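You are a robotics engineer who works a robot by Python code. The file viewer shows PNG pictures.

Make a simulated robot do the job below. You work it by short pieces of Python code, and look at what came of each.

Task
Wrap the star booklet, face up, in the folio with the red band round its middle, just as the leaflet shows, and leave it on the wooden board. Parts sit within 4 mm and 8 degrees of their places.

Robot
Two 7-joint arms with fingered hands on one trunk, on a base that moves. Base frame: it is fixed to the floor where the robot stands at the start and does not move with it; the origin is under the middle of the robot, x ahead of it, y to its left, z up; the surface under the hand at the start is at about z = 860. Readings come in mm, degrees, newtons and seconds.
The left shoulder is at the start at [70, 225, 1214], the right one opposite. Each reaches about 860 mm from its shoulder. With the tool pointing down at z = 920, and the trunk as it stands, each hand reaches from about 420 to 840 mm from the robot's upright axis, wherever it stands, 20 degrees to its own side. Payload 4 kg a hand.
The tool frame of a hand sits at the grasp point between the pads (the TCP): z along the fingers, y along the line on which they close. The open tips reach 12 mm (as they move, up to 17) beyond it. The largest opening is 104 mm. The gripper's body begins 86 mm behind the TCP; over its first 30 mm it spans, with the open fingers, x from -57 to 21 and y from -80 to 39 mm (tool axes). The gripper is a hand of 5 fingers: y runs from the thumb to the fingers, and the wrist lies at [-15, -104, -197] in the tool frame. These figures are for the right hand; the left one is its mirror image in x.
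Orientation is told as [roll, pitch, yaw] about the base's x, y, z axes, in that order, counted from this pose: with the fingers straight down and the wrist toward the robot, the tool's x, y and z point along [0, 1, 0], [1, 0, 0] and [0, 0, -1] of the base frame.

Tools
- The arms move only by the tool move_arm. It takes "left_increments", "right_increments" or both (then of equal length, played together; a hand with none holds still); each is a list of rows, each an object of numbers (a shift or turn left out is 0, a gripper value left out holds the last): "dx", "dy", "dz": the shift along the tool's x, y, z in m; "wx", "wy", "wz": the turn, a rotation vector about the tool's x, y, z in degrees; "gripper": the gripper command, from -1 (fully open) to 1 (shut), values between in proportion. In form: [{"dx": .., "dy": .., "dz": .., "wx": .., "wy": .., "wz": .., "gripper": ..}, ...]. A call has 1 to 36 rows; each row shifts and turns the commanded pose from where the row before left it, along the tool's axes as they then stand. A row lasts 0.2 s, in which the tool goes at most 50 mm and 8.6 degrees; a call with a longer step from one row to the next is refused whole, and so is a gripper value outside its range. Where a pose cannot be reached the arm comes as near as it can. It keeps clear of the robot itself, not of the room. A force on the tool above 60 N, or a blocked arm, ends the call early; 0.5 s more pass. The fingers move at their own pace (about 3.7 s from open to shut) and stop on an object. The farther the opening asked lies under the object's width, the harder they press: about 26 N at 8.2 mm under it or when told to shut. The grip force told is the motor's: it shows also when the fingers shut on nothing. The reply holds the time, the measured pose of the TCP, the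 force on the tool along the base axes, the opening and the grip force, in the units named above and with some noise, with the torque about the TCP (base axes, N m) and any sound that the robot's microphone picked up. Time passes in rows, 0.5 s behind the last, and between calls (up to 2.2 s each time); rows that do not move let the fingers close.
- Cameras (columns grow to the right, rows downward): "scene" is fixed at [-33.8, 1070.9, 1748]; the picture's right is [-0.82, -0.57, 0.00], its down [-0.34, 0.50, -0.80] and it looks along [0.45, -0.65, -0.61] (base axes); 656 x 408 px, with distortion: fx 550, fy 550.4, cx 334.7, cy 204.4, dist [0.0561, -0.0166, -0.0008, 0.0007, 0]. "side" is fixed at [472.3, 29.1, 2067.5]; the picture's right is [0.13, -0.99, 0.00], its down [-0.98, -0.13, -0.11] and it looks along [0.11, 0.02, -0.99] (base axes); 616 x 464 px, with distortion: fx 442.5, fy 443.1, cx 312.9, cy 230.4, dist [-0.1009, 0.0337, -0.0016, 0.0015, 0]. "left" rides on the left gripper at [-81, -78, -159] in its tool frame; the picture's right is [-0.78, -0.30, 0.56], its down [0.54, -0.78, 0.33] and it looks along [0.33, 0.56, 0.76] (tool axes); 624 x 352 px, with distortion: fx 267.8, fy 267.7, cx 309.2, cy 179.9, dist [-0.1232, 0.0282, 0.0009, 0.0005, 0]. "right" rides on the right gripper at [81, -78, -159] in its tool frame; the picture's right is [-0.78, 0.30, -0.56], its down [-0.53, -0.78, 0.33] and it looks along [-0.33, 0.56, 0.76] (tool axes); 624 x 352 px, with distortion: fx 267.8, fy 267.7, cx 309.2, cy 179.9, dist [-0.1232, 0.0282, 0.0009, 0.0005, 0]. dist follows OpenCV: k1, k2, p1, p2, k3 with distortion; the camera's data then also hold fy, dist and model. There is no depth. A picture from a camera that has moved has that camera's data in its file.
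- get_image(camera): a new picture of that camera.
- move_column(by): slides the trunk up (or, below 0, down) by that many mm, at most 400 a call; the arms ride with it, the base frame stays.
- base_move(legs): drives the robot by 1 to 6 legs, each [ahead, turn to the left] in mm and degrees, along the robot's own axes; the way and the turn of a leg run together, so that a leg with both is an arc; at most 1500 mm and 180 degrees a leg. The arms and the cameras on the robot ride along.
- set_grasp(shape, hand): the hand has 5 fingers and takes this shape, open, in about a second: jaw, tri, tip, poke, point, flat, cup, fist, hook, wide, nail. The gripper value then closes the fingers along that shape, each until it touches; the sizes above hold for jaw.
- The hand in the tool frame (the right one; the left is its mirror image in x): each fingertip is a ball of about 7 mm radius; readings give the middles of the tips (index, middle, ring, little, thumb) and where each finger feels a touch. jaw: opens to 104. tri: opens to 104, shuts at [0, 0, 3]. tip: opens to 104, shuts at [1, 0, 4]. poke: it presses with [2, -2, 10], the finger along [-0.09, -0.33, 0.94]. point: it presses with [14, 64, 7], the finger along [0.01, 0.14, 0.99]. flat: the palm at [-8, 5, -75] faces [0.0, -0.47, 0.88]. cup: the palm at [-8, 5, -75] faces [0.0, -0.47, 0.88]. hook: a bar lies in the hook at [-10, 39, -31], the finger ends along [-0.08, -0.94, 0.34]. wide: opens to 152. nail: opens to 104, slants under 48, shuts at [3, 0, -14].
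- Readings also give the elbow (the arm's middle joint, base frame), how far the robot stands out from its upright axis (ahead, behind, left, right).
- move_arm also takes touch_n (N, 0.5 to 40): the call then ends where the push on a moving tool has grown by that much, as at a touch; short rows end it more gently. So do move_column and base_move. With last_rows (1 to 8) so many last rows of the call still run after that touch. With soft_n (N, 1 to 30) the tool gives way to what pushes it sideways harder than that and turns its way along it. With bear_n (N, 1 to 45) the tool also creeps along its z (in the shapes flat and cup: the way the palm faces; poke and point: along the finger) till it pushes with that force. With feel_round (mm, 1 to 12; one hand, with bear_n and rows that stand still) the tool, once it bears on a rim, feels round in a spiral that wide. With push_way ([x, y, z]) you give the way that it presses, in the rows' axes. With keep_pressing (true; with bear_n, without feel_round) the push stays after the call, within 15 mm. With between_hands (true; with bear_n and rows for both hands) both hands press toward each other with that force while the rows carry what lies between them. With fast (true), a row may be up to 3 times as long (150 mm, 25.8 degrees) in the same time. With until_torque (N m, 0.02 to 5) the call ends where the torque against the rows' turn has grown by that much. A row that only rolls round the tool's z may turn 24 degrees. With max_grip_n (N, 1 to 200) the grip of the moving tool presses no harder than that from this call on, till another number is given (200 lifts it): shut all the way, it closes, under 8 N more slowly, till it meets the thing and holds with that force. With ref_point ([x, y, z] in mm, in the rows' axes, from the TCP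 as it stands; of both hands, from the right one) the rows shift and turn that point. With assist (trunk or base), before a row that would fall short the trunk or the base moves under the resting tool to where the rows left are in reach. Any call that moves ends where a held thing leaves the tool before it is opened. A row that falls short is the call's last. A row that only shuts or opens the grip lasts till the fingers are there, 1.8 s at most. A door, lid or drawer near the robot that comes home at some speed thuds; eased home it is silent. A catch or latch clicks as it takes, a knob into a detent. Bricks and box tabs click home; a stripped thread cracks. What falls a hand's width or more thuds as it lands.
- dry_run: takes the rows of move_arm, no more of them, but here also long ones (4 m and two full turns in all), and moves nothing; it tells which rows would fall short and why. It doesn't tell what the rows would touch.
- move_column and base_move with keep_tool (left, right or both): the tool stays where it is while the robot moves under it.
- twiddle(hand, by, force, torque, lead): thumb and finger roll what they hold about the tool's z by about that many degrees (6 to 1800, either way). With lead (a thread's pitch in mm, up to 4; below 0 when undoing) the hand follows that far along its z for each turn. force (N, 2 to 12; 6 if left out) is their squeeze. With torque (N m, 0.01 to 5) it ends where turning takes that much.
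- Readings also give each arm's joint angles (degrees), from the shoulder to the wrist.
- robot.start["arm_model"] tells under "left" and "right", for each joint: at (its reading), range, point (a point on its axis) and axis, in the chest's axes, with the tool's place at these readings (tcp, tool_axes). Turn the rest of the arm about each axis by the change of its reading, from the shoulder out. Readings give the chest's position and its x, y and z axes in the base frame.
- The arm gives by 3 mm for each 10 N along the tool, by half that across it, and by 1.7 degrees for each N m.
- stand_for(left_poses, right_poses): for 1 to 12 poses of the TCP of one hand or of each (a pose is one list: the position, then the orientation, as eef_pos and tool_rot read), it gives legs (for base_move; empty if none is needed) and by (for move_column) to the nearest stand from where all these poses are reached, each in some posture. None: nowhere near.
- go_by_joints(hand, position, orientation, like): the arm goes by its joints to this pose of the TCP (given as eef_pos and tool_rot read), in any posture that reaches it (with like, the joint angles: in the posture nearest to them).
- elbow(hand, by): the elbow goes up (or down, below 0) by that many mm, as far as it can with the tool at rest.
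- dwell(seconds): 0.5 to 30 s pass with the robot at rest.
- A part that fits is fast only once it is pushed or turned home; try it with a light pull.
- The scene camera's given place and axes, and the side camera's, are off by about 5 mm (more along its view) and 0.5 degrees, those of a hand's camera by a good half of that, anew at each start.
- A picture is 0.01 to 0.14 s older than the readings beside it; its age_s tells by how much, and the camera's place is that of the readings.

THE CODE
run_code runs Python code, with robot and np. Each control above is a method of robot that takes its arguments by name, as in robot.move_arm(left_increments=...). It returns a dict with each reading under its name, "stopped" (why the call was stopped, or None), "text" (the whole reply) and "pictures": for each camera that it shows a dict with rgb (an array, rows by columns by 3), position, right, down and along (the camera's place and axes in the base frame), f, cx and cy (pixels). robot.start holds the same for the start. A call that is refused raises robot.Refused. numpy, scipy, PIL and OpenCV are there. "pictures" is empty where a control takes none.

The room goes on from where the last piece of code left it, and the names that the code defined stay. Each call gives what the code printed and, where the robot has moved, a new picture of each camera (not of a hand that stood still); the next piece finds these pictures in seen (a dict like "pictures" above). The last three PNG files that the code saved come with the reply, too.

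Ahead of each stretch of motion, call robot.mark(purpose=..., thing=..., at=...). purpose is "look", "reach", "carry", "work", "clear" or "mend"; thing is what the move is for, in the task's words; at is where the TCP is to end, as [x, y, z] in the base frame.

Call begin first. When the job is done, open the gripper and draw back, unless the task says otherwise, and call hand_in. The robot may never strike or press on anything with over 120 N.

Request:
begin()

```text
The code runs in /workdir/runs/start0.
time_s: 0.0
left_eef_pos: [432.0, 356.2, 1161.3]
left_tool_rot: [-0.1, 0.0, 0.2]
left_ft_force: [0.1, 0.1, 0.6]
left_ft_torque: [-0.02, -0.01, -0.01]
left_grip_width: 103.5
left_grip_force: 0.0
left_shape: jaw
left_fingertips: [[-5.9, 58.2, 2.3], [11.5, 59.2, 4.1], [28.5, 59.4, -0.1], [42.7, 56.9, -19.4], [-0.4, -59.6, 2.4]]
left_joint angles: [46.7, 70.5, -6.8, 125.5, 75.9, -103.7, 36.6]
left_elbow: [165.3, 534.7, 1150.3]
right_eef_pos: [571.6, -69.2, 1190.1]
right_tool_rot: [0.0, 0.1, 0.0]
right_ft_force: [1.0, -0.4, 0.4]
right_ft_torque: [-0.01, 0.0, -0.02]
right_grip_width: 104.1
right_grip_force: 0.2
right_shape: jaw
right_fingertips: [[6.3, 57.2, 3.3], [-10.6, 59.6, 4.2], [-27.1, 59.3, -0.3], [-43.3, 56.5, -18.9], [0.1, -58.3, 2.3]]
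right_joint angles: [96.2, 25.2, -66.9, 96.7, -116.9, 100.9, -116.7]
right_elbow: [373.5, -348.8, 1255.4]
trunk travel left (down, up): [-709.0, 231.0]
robot x, y, heading: [0.8, -1.9, -0.1]
stands out: [647.0, 270.0, 614.0, 422.0]
chest position: [0.2, -0.1, 1214.2]
chest axes: [[1.0, 0.0, -0.0002], [0.0, 1.0, -0.0001], [0.0002, 0.0001, 1.0]]
at 0 s; pictures: scene, right, left, side
```

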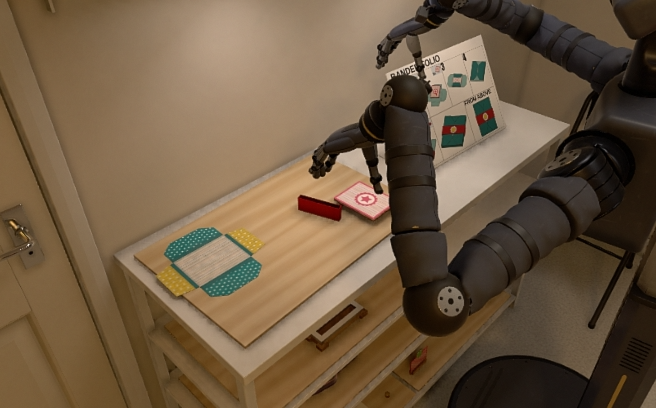

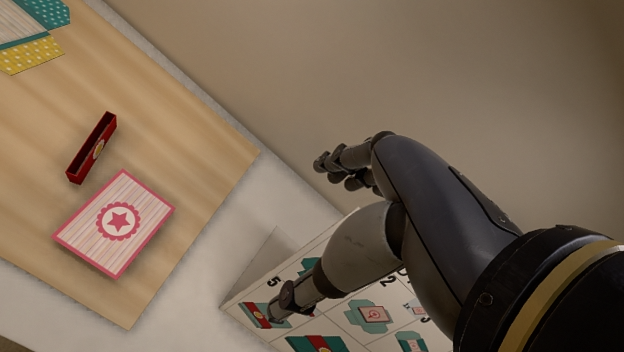

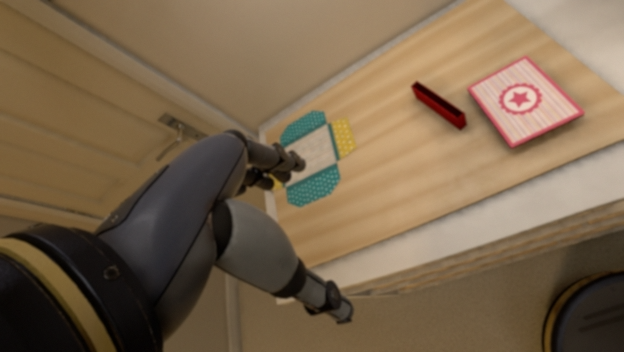

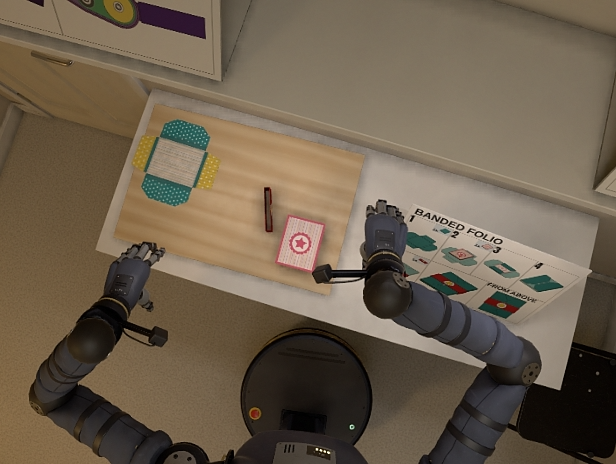

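```python
from PIL import Image
import cv2, json
S=robot.start
print(S.keys())
P=S['pictures']
for k,v in P.items():
    print(k,{kk:vv for kk,vv in v.items() if kk!='rgb'})
def crop(p,box,sc,name):
    im=Image.fromarray(p['rgb'] if isinstance(p,dict) else p).crop(box)
    im=im.resize((int(im.width*sc),int(im.height*sc)),Image.LANCZOS); im.save(name)
crop(P['side'],(390,190,610,340),5,'a.png')
crop(P['scene'],(370,20,520,180),6,'b.png')
crop(P['right'],(210,200,460,352),5,'c.png')
print(S['arm_model'])
```

```text
dict_keys(['stopped', 'text', 'time_s', 'left_eef_pos', 'left_tool_rot', 'left_ft_force', 'left_ft_torque', 'left_grip_width', 'left_grip_force', 'left_shape', 'left_fingertips', 'left_joint angles', 'left_elbow', 'right_eef_pos', 'right_tool_rot', 'right_ft_force', 'right_ft_torque', 'right_grip_width', 'right_grip_force', 'right_shape', 'right_fingertips', 'right_joint angles', 'right_elbow', 'trunk travel left (down, up)', 'robot x, y, heading', 'stands out', 'chest position', 'chest axes', 'pictures', 'arm_model'])
scene {'position': array([ -33.8, 1070.9, 1748. ]), 'right': array([-0.822 , -0.5695,  0.    ]), 'down': array([-0.3447,  0.4976, -0.796 ]), 'along': array([ 0.4533, -0.6543, -0.6053]), 'f': 550.0, 'cx': 334.7, 'cy': 204.4, 'fy': 550.4, 'dist': array([ 0.0561, -0.0166, -0.0008,  0.0007,  0.    ]), 'model': 'radial', 'age_s': 0.051}
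right {'position': array([ 493.4,   12.8, 1348.3]), 'right': array([ 0.2962, -0.7758,  0.557 ]), 'down': array([-0.7767, -0.535 , -0.3321]), 'along': array([ 0.5558, -0.3343, -0.7612]), 'f': 267.8, 'cx': 309.2, 'cy': 179.9, 'fy': 267.7, 'dist': array([-0.1232,  0.0282,  0.0009,  0.0005,  0.    ]), 'model': 'radial', 'age_s': 0.044}
left {'position': array([ 353. ,  274.4, 1321.1]), 'right': array([-0.2955, -0.7755, -0.558 ]), 'down': array([-0.7771,  0.5348, -0.3317]), 'along': array([ 0.5557,  0.3356, -0.7607]), 'f': 267.8, 'cx': 309.2, 'cy': 179.9, 'fy': 267.7, 'dist': array([-0.1232,  0.0282,  0.0009,  0.0005,  0.    ]), 'model': 'radial', 'age_s': 0.05}
side {'position': array([ 472.3,   29.1, 2067.5]), 'right': array([ 0.1313, -0.9913,  0.    ]), 'down': array([-0.9848, -0.1304, -0.1147]), 'along': array([ 0.1137,  0.0151, -0.9934]), 'f': 442.5, 'cx': 312.9, 'cy': 230.4, 'fy': 443.1, 'dist': array([-0.1009,  0.0337, -0.0016,  0.0015,  0.    ]), 'model': 'radial', 'age_s': 0.038}
{'left': {'at': [46.66, 70.48, -6.82, 125.45, 75.95, -103.75, 36.63], 'range': [[-66.0, 170.0], [-23.0, 147.0], [-147.0, 147.0], [2.0, 144.0], [-164.0, 164.0], [-115.0, 115.0], [-172.0, 172.0]], 'point': [[69.8, 154.8, 0.1], [69.8, 224.8, 0.1], [93.8, 318.2, -22.6], [165.2, 535.1, -62.6], [225.7, 492.5, 6.5], [327.0, 370.5, 145.3], [360.1, 370.5, 101.4]], 'axis': [[0.0, -1.0, -0.0001], [0.6862, -0.0001, 0.7274], [-0.2431, -0.9426, 0.2292], [0.5992, -0.3317, -0.7287], [-0.4804, 0.5791, -0.6587], [-0.4758, -0.803, -0.359], [-0.6015, -0.0007, 0.7989]], 'slides': [False, False, False, False, False, False, False], 'tcp': [431.4, 355.6, -52.0], 'tool_axes': [[-0.001, 1.0, 0.0001], [1.0, 0.001, -0.0004], [-0.0004, 0.0001, -1.0]]}, 'right': {'at': [96.23, 25.15, -66.95, 96.75, -116.88, 100.94, -116.7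], 'range': [[-66.0, 170.0], [-23.0, 147.0], [-147.0, 147.0], [2.0, 144.0], [-164.0, 164.0], [-115.0, 115.0], [-172.0, 172.0]], 'point': [[69.8, -155.2, 0.1], [69.8, -225.2, 0.0], [158.9, -267.2, 9.8], [373.6, -348.8, 41.1], [416.0, -268.3, 85.5], [466.1, -83.4, 173.5], [499.3, -83.4, 129.6]], 'axis': [[0.0, -1.0, -0.0001], [0.1087, 0.0001, -0.9941], [0.8998, -0.425, 0.0983], [-0.2654, -0.3546, 0.8966], [0.2381, 0.877, 0.4174], [-0.7133, 0.4496, -0.5377], [0.602, 0.0001, -0.7985]], 'slides': [False, False, False, False, False, False, False], 'tcp': [570.6, -68.3, -23.7], 'tool_axes': [[0.0001, 1.0, 0.0002], [1.0, -0.0001, 0.0002], [0.0002, 0.0002, -1.0]]}}
at 0 s; pictures: a.png, b.png, c.png
```

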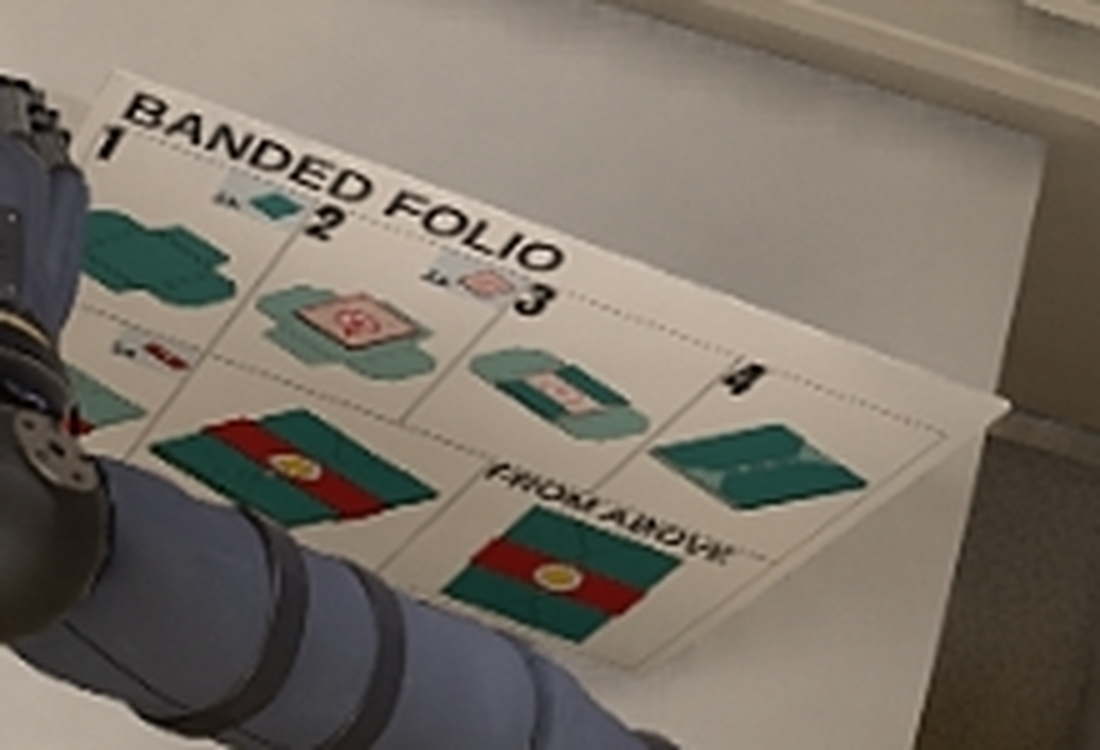

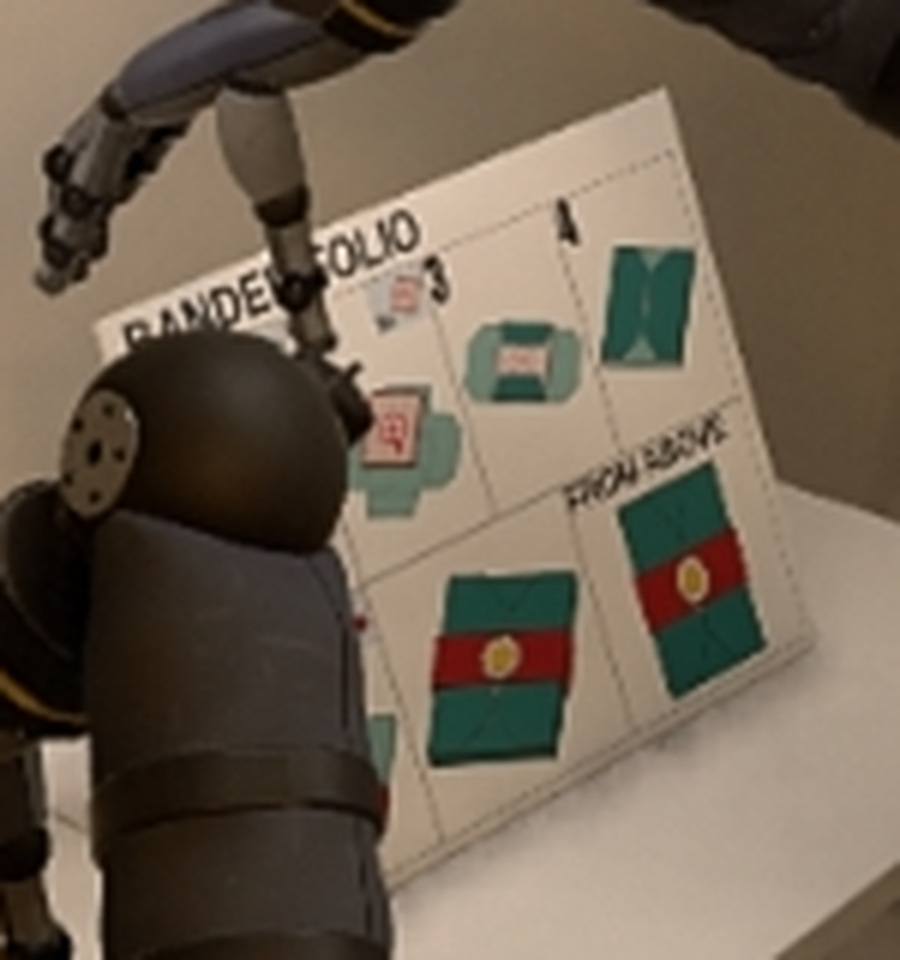

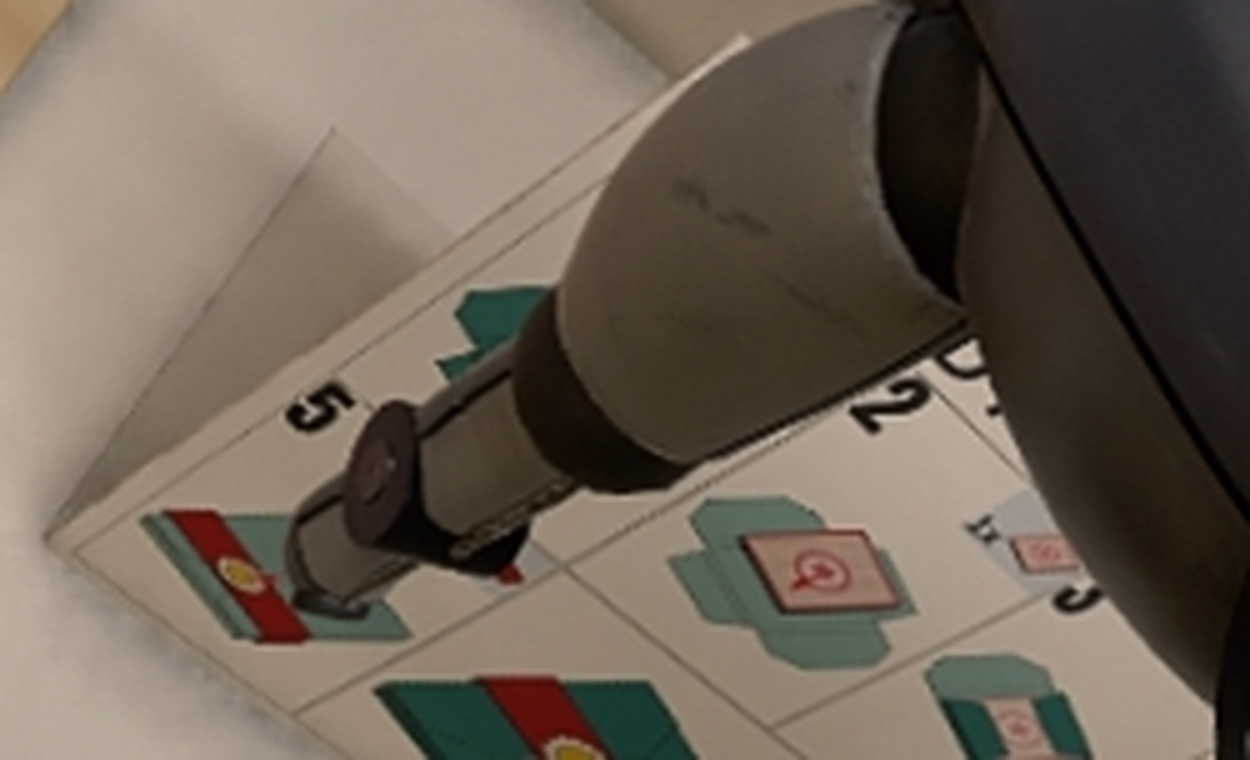

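```python
crop(P['side'],(110,100,350,300),5,'a.png')
crop(P['scene'],(130,160,400,350),5,'b.png')
crop(P['right'],(0,0,220,300),4,'c.png')
```

```text
at 0 s; pictures: a.png, b.png, c.png
```

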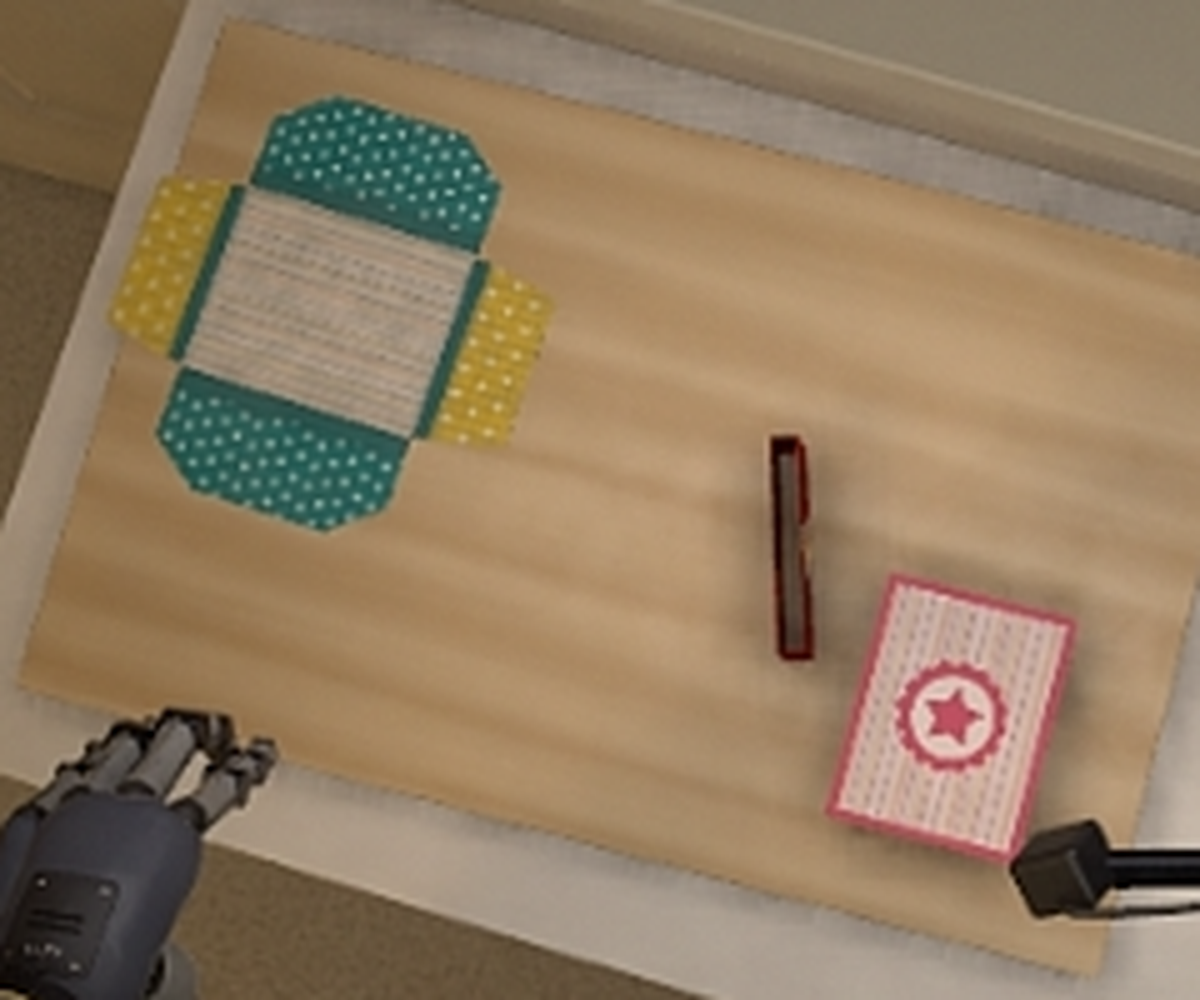

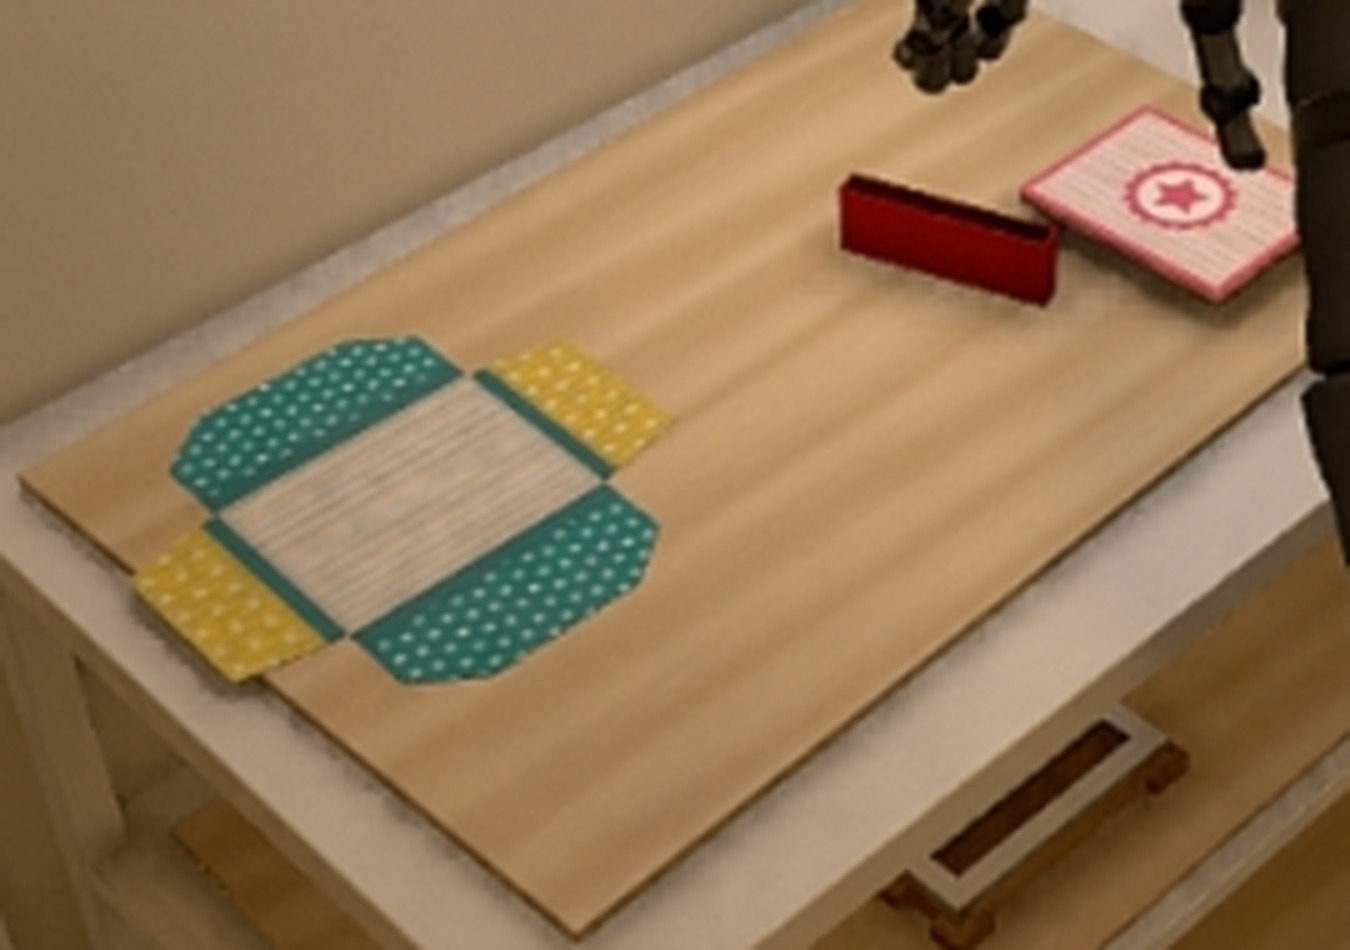

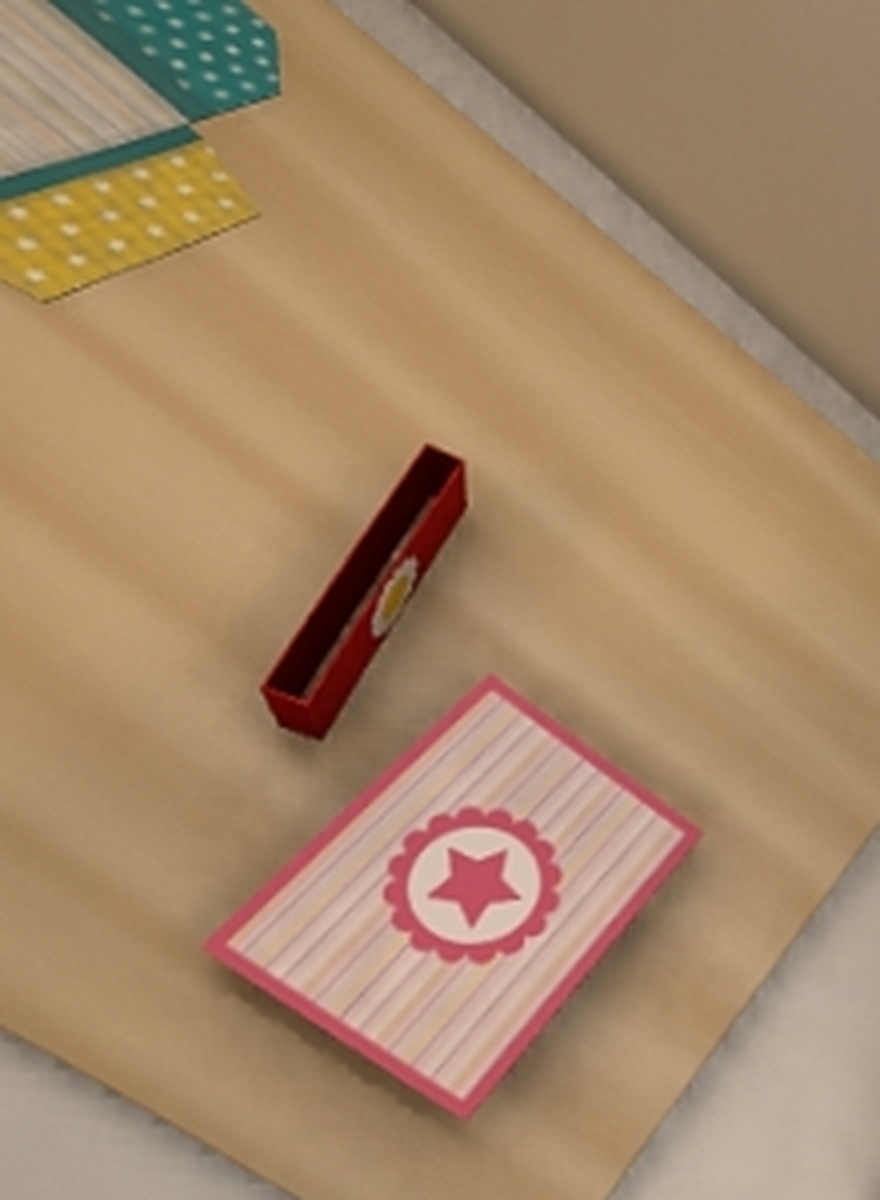

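```python
from scipy.spatial.transform import Rotation as Rot
from scipy.optimize import least_squares
np.set_printoptions(precision=1,suppress=True,linewidth=160)
def Kof(p): return np.array([[p['f'],0,p['cx']],[0,p.get('fy',p['f']),p['cy']],[0,0,1.]])
def Rof(p):
    M=np.array([p['right'],p['down'],p['along']],float); u,s,vt=np.linalg.svd(M); return u@vt
def ray(p,uv):
    n=cv2.undistortPointsIter(np.array([[uv]],float),Kof(p),np.array(p['dist'],float),None,None,(3,50,1e-9))[0,0]
    d=Rof(p).T@np.array([n[0],n[1],1.]); return np.array(p['position'],float),d/np.linalg.norm(d)
def onz(p,uv,z):
    o,d=ray(p,uv); return o+d*(z-o[2])/d[2]
def proj(p,X):
    X=np.atleast_2d(np.array(X,float)); Xc=(X-np.array(p['position']))@Rof(p).T
    return cv2.projectPoints(Xc,np.zeros(3),np.zeros(3),Kof(p),np.array(p['dist'],float))[0][:,0,:]
def tri(obs):
    A=np.zeros((3,3));b=np.zeros(3)
    for p,uv in obs:
        o,d=ray(p,uv);M=np.eye(3)-np.outer(d,d);A+=M;b+=M@o
    X=np.linalg.solve(A,b)
    return X,[float(np.round(np.linalg.norm(np.cross(X-ray(p,uv)[0],ray(p,uv)[1])),1)) for p,uv in obs]
def pic(cam,n=1):
    acc=None
    for i in range(n):
        r=robot.get_image(camera=cam); p=dict(r['pictures'][cam])
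        acc=p['rgb'].astype(float) if acc is None else acc+p['rgb']
    p['rgb']=np.clip(acc/n+.5,0,255).astype(np.uint8); return p
from PIL import ImageDraw
def zoom(p,box,sc,name,pts=None,grid=10,gamma=1.0,lines=None):
    rgb=p['rgb']
    if gamma!=1: rgb=(255*(rgb/255.)**gamma).astype(np.uint8)
    im=Image.fromarray(rgb).crop(box); im=im.resize((int(im.width*sc),int(im.height*sc)),Image.BICUBIC)
    d=ImageDraw.Draw(im)
    f=lambda u,v:((u+.5-box[0])*sc,(v+.5-box[1])*sc)
    if grid:
        for u in range((box[0]//grid+1)*grid,box[2],grid):
            x,_=f(u,0); d.line([x,0,x,6],fill='cyan'); d.text((x-8,7),str(u),fill='cyan')
            for v in range((box[1]//grid+1)*grid,box[3],grid):
                x,y=f(u,v); d.point([x,y],fill='cyan')
        for v in range((box[1]//grid+1)*grid,box[3],grid):
            _,y=f(0,v); d.line([0,y,6,y],fill='cyan'); d.text((8,y-5),str(v),fill='cyan')
    if pts is not None:
        for u,v in proj(p,pts):
            x,y=f(u,v); d.ellipse([x-3,y-3,x+3,y+3],outline='lime')
    if lines is not None:
        for L in lines:
            d.line([f(u,v) for u,v in proj(p,L)],fill='lime',width=1)
    im.save(name)
P0={c:pic(c,6) for c in ['scene','side','left','right']}
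zoom(P0['left'],(390,40,600,170),6,'a.png')
zoom(P0['scene'],(285,165,400,240),10,'b.png',gamma=0.7)
zoom(P0['left'],(250,95,380,220),8,'c.png')
```

```text
at 0 s; pictures: a.png, b.png, c.png
```

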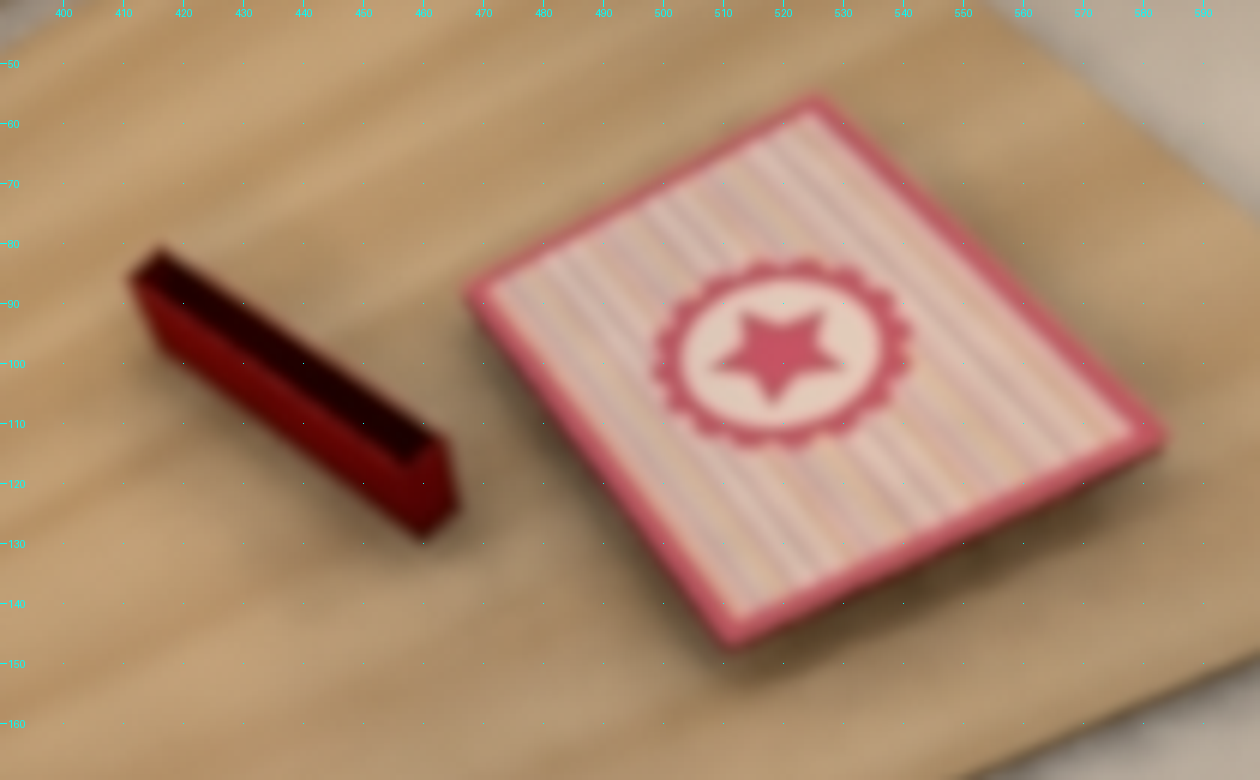

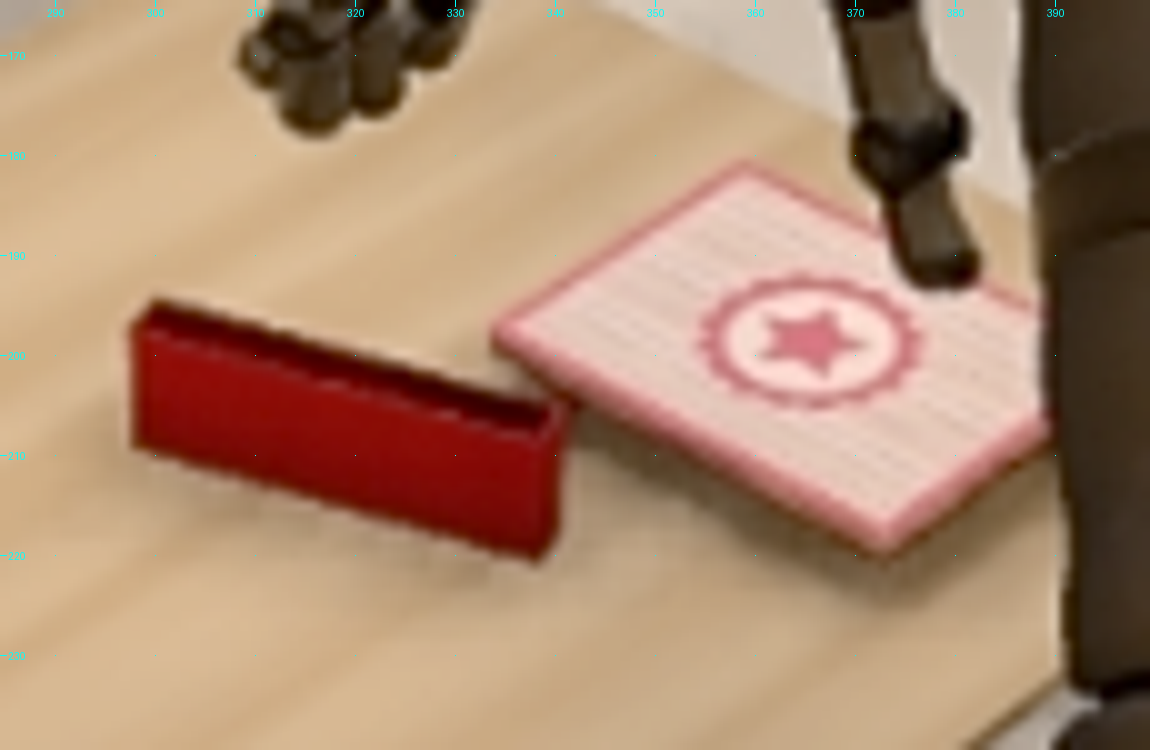

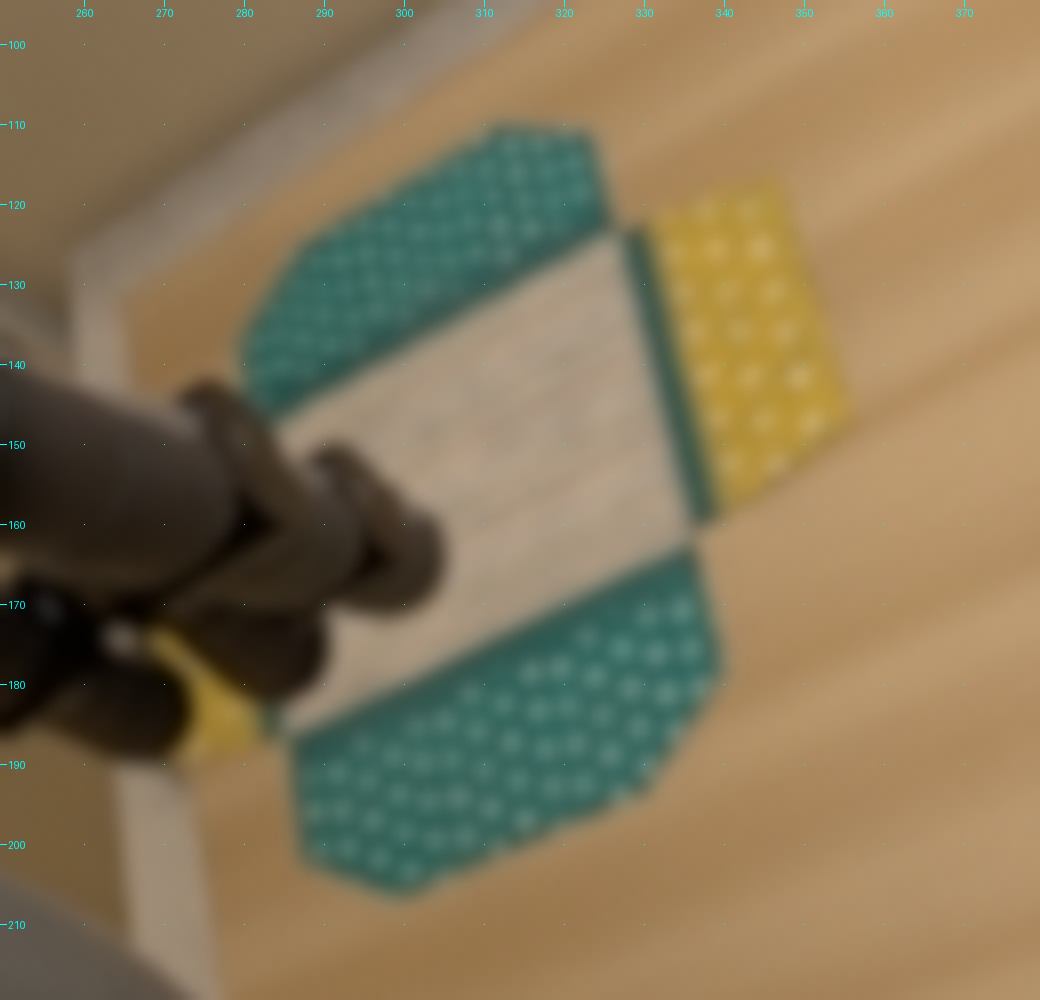

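```python
zoom(P0['side'],(122,110,228,215),10,'a.png')
zoom(P0['scene'],(145,215,275,305),10,'b.png')
zoom(P0['side'],(255,178,335,280),10,'c.png')
```

```text
at 0 s; pictures: a.png, b.png, c.png
```

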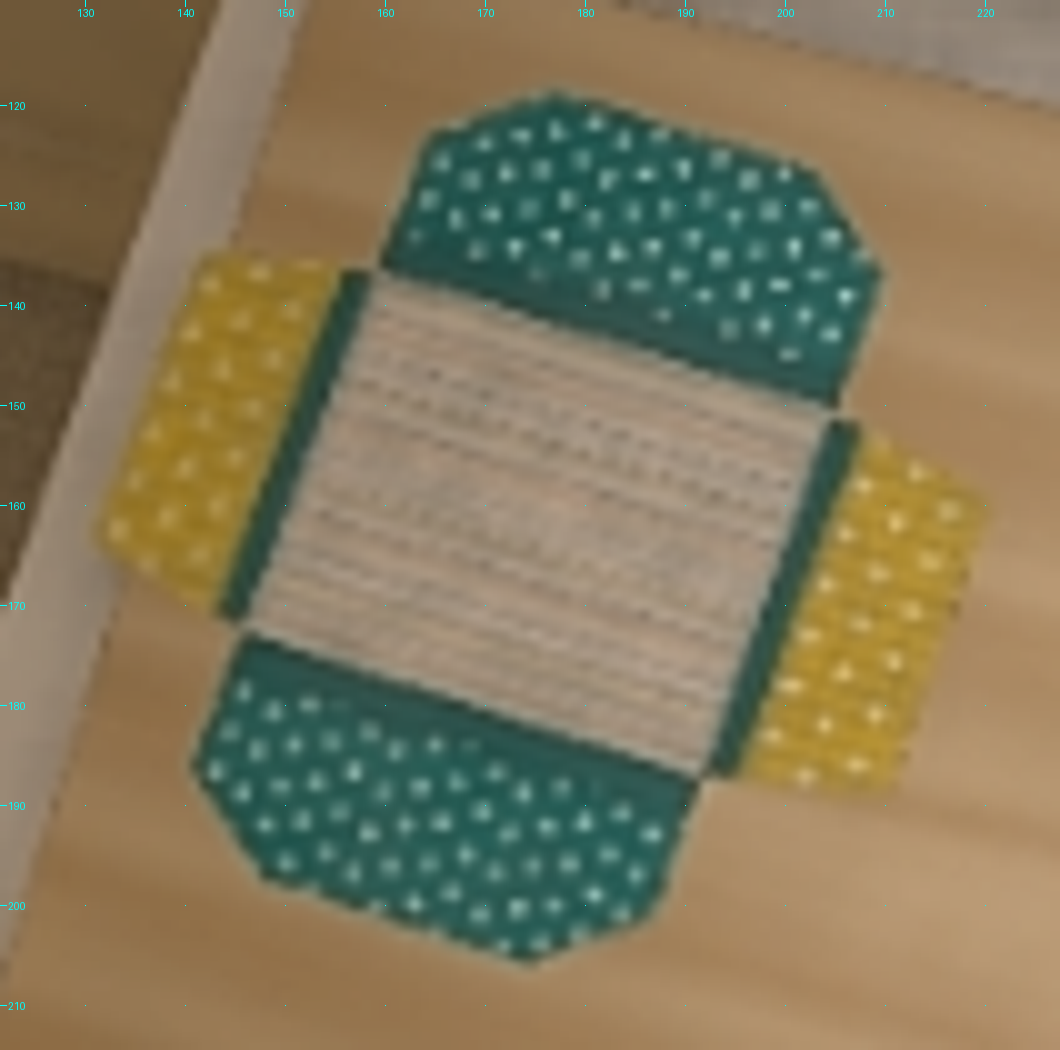

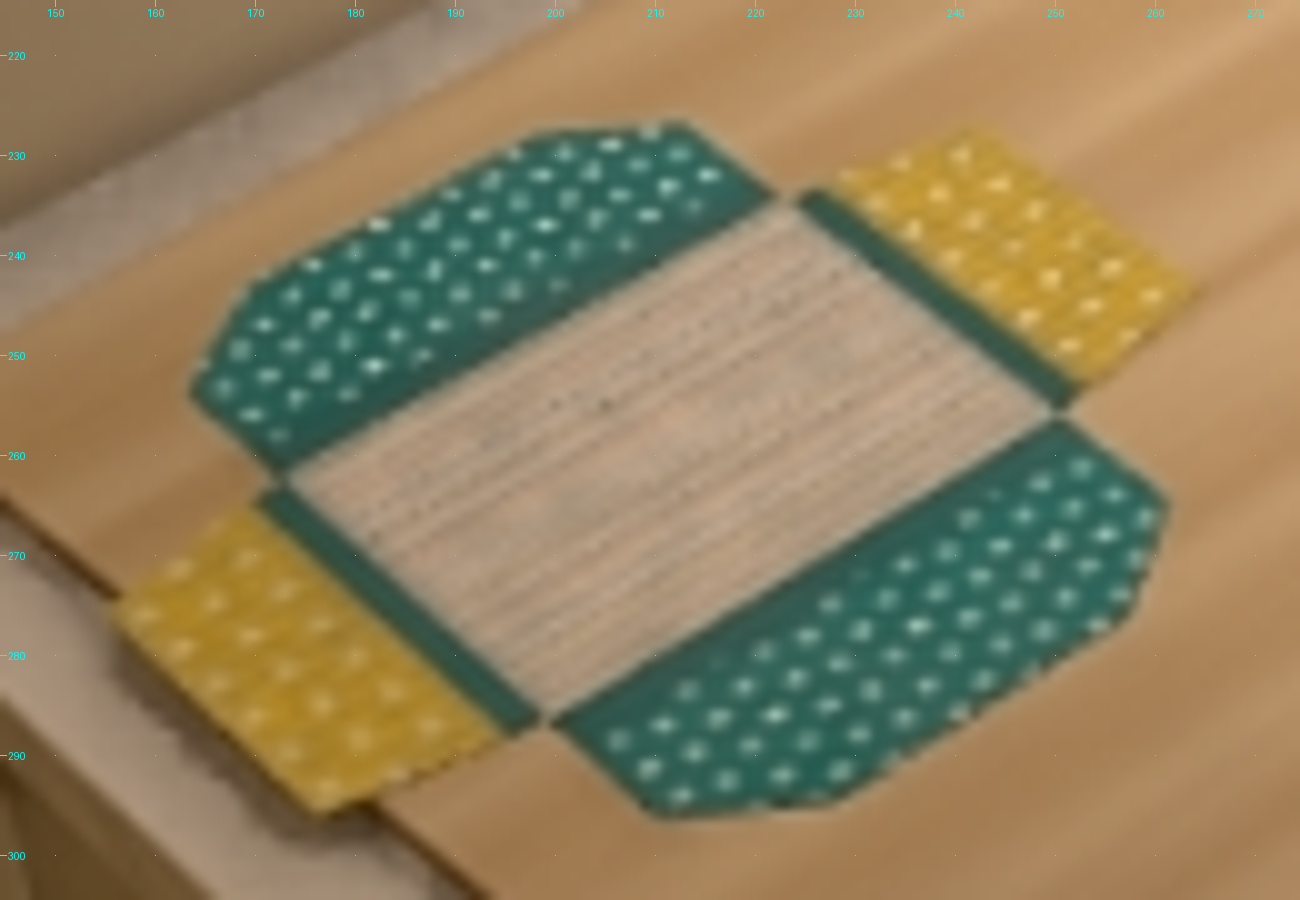

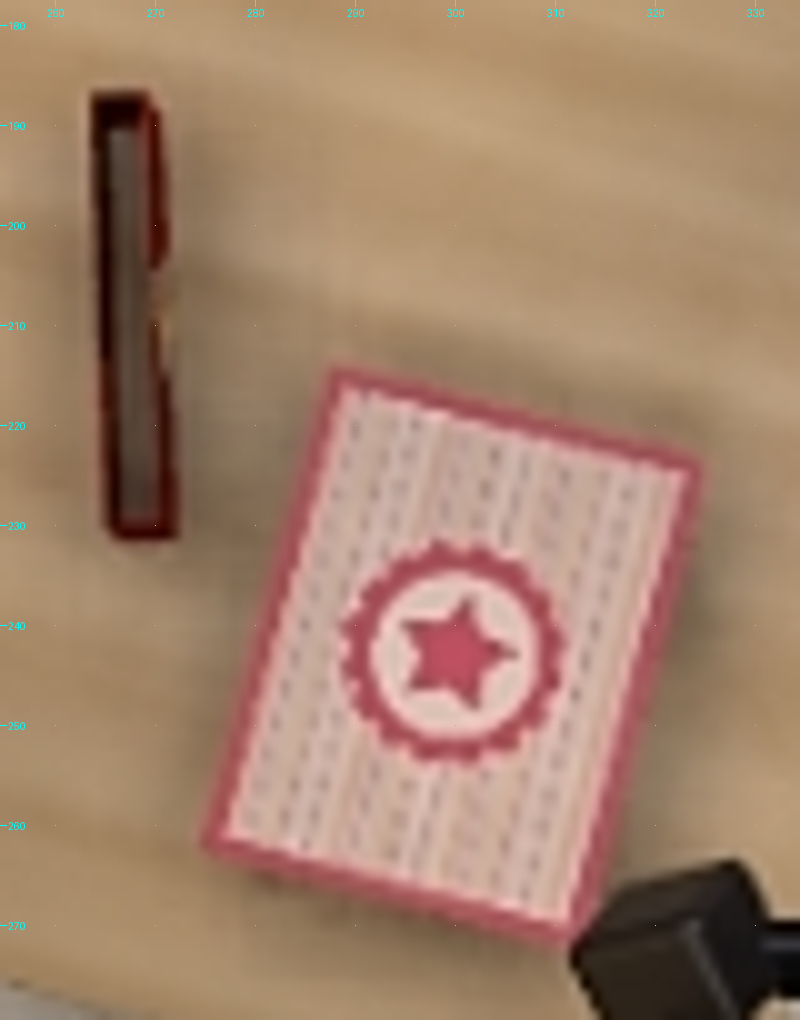

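```python
zoom(P0['right'],(0,0,90,90),10,'a.png')
zoom(P0['right'],(55,100,130,195),10,'b.png',gamma=0.7)
zoom(P0['right'],(40,160,185,290),8,'c.png')
```

```text
at 0 s; pictures: a.png, b.png, c.png
```

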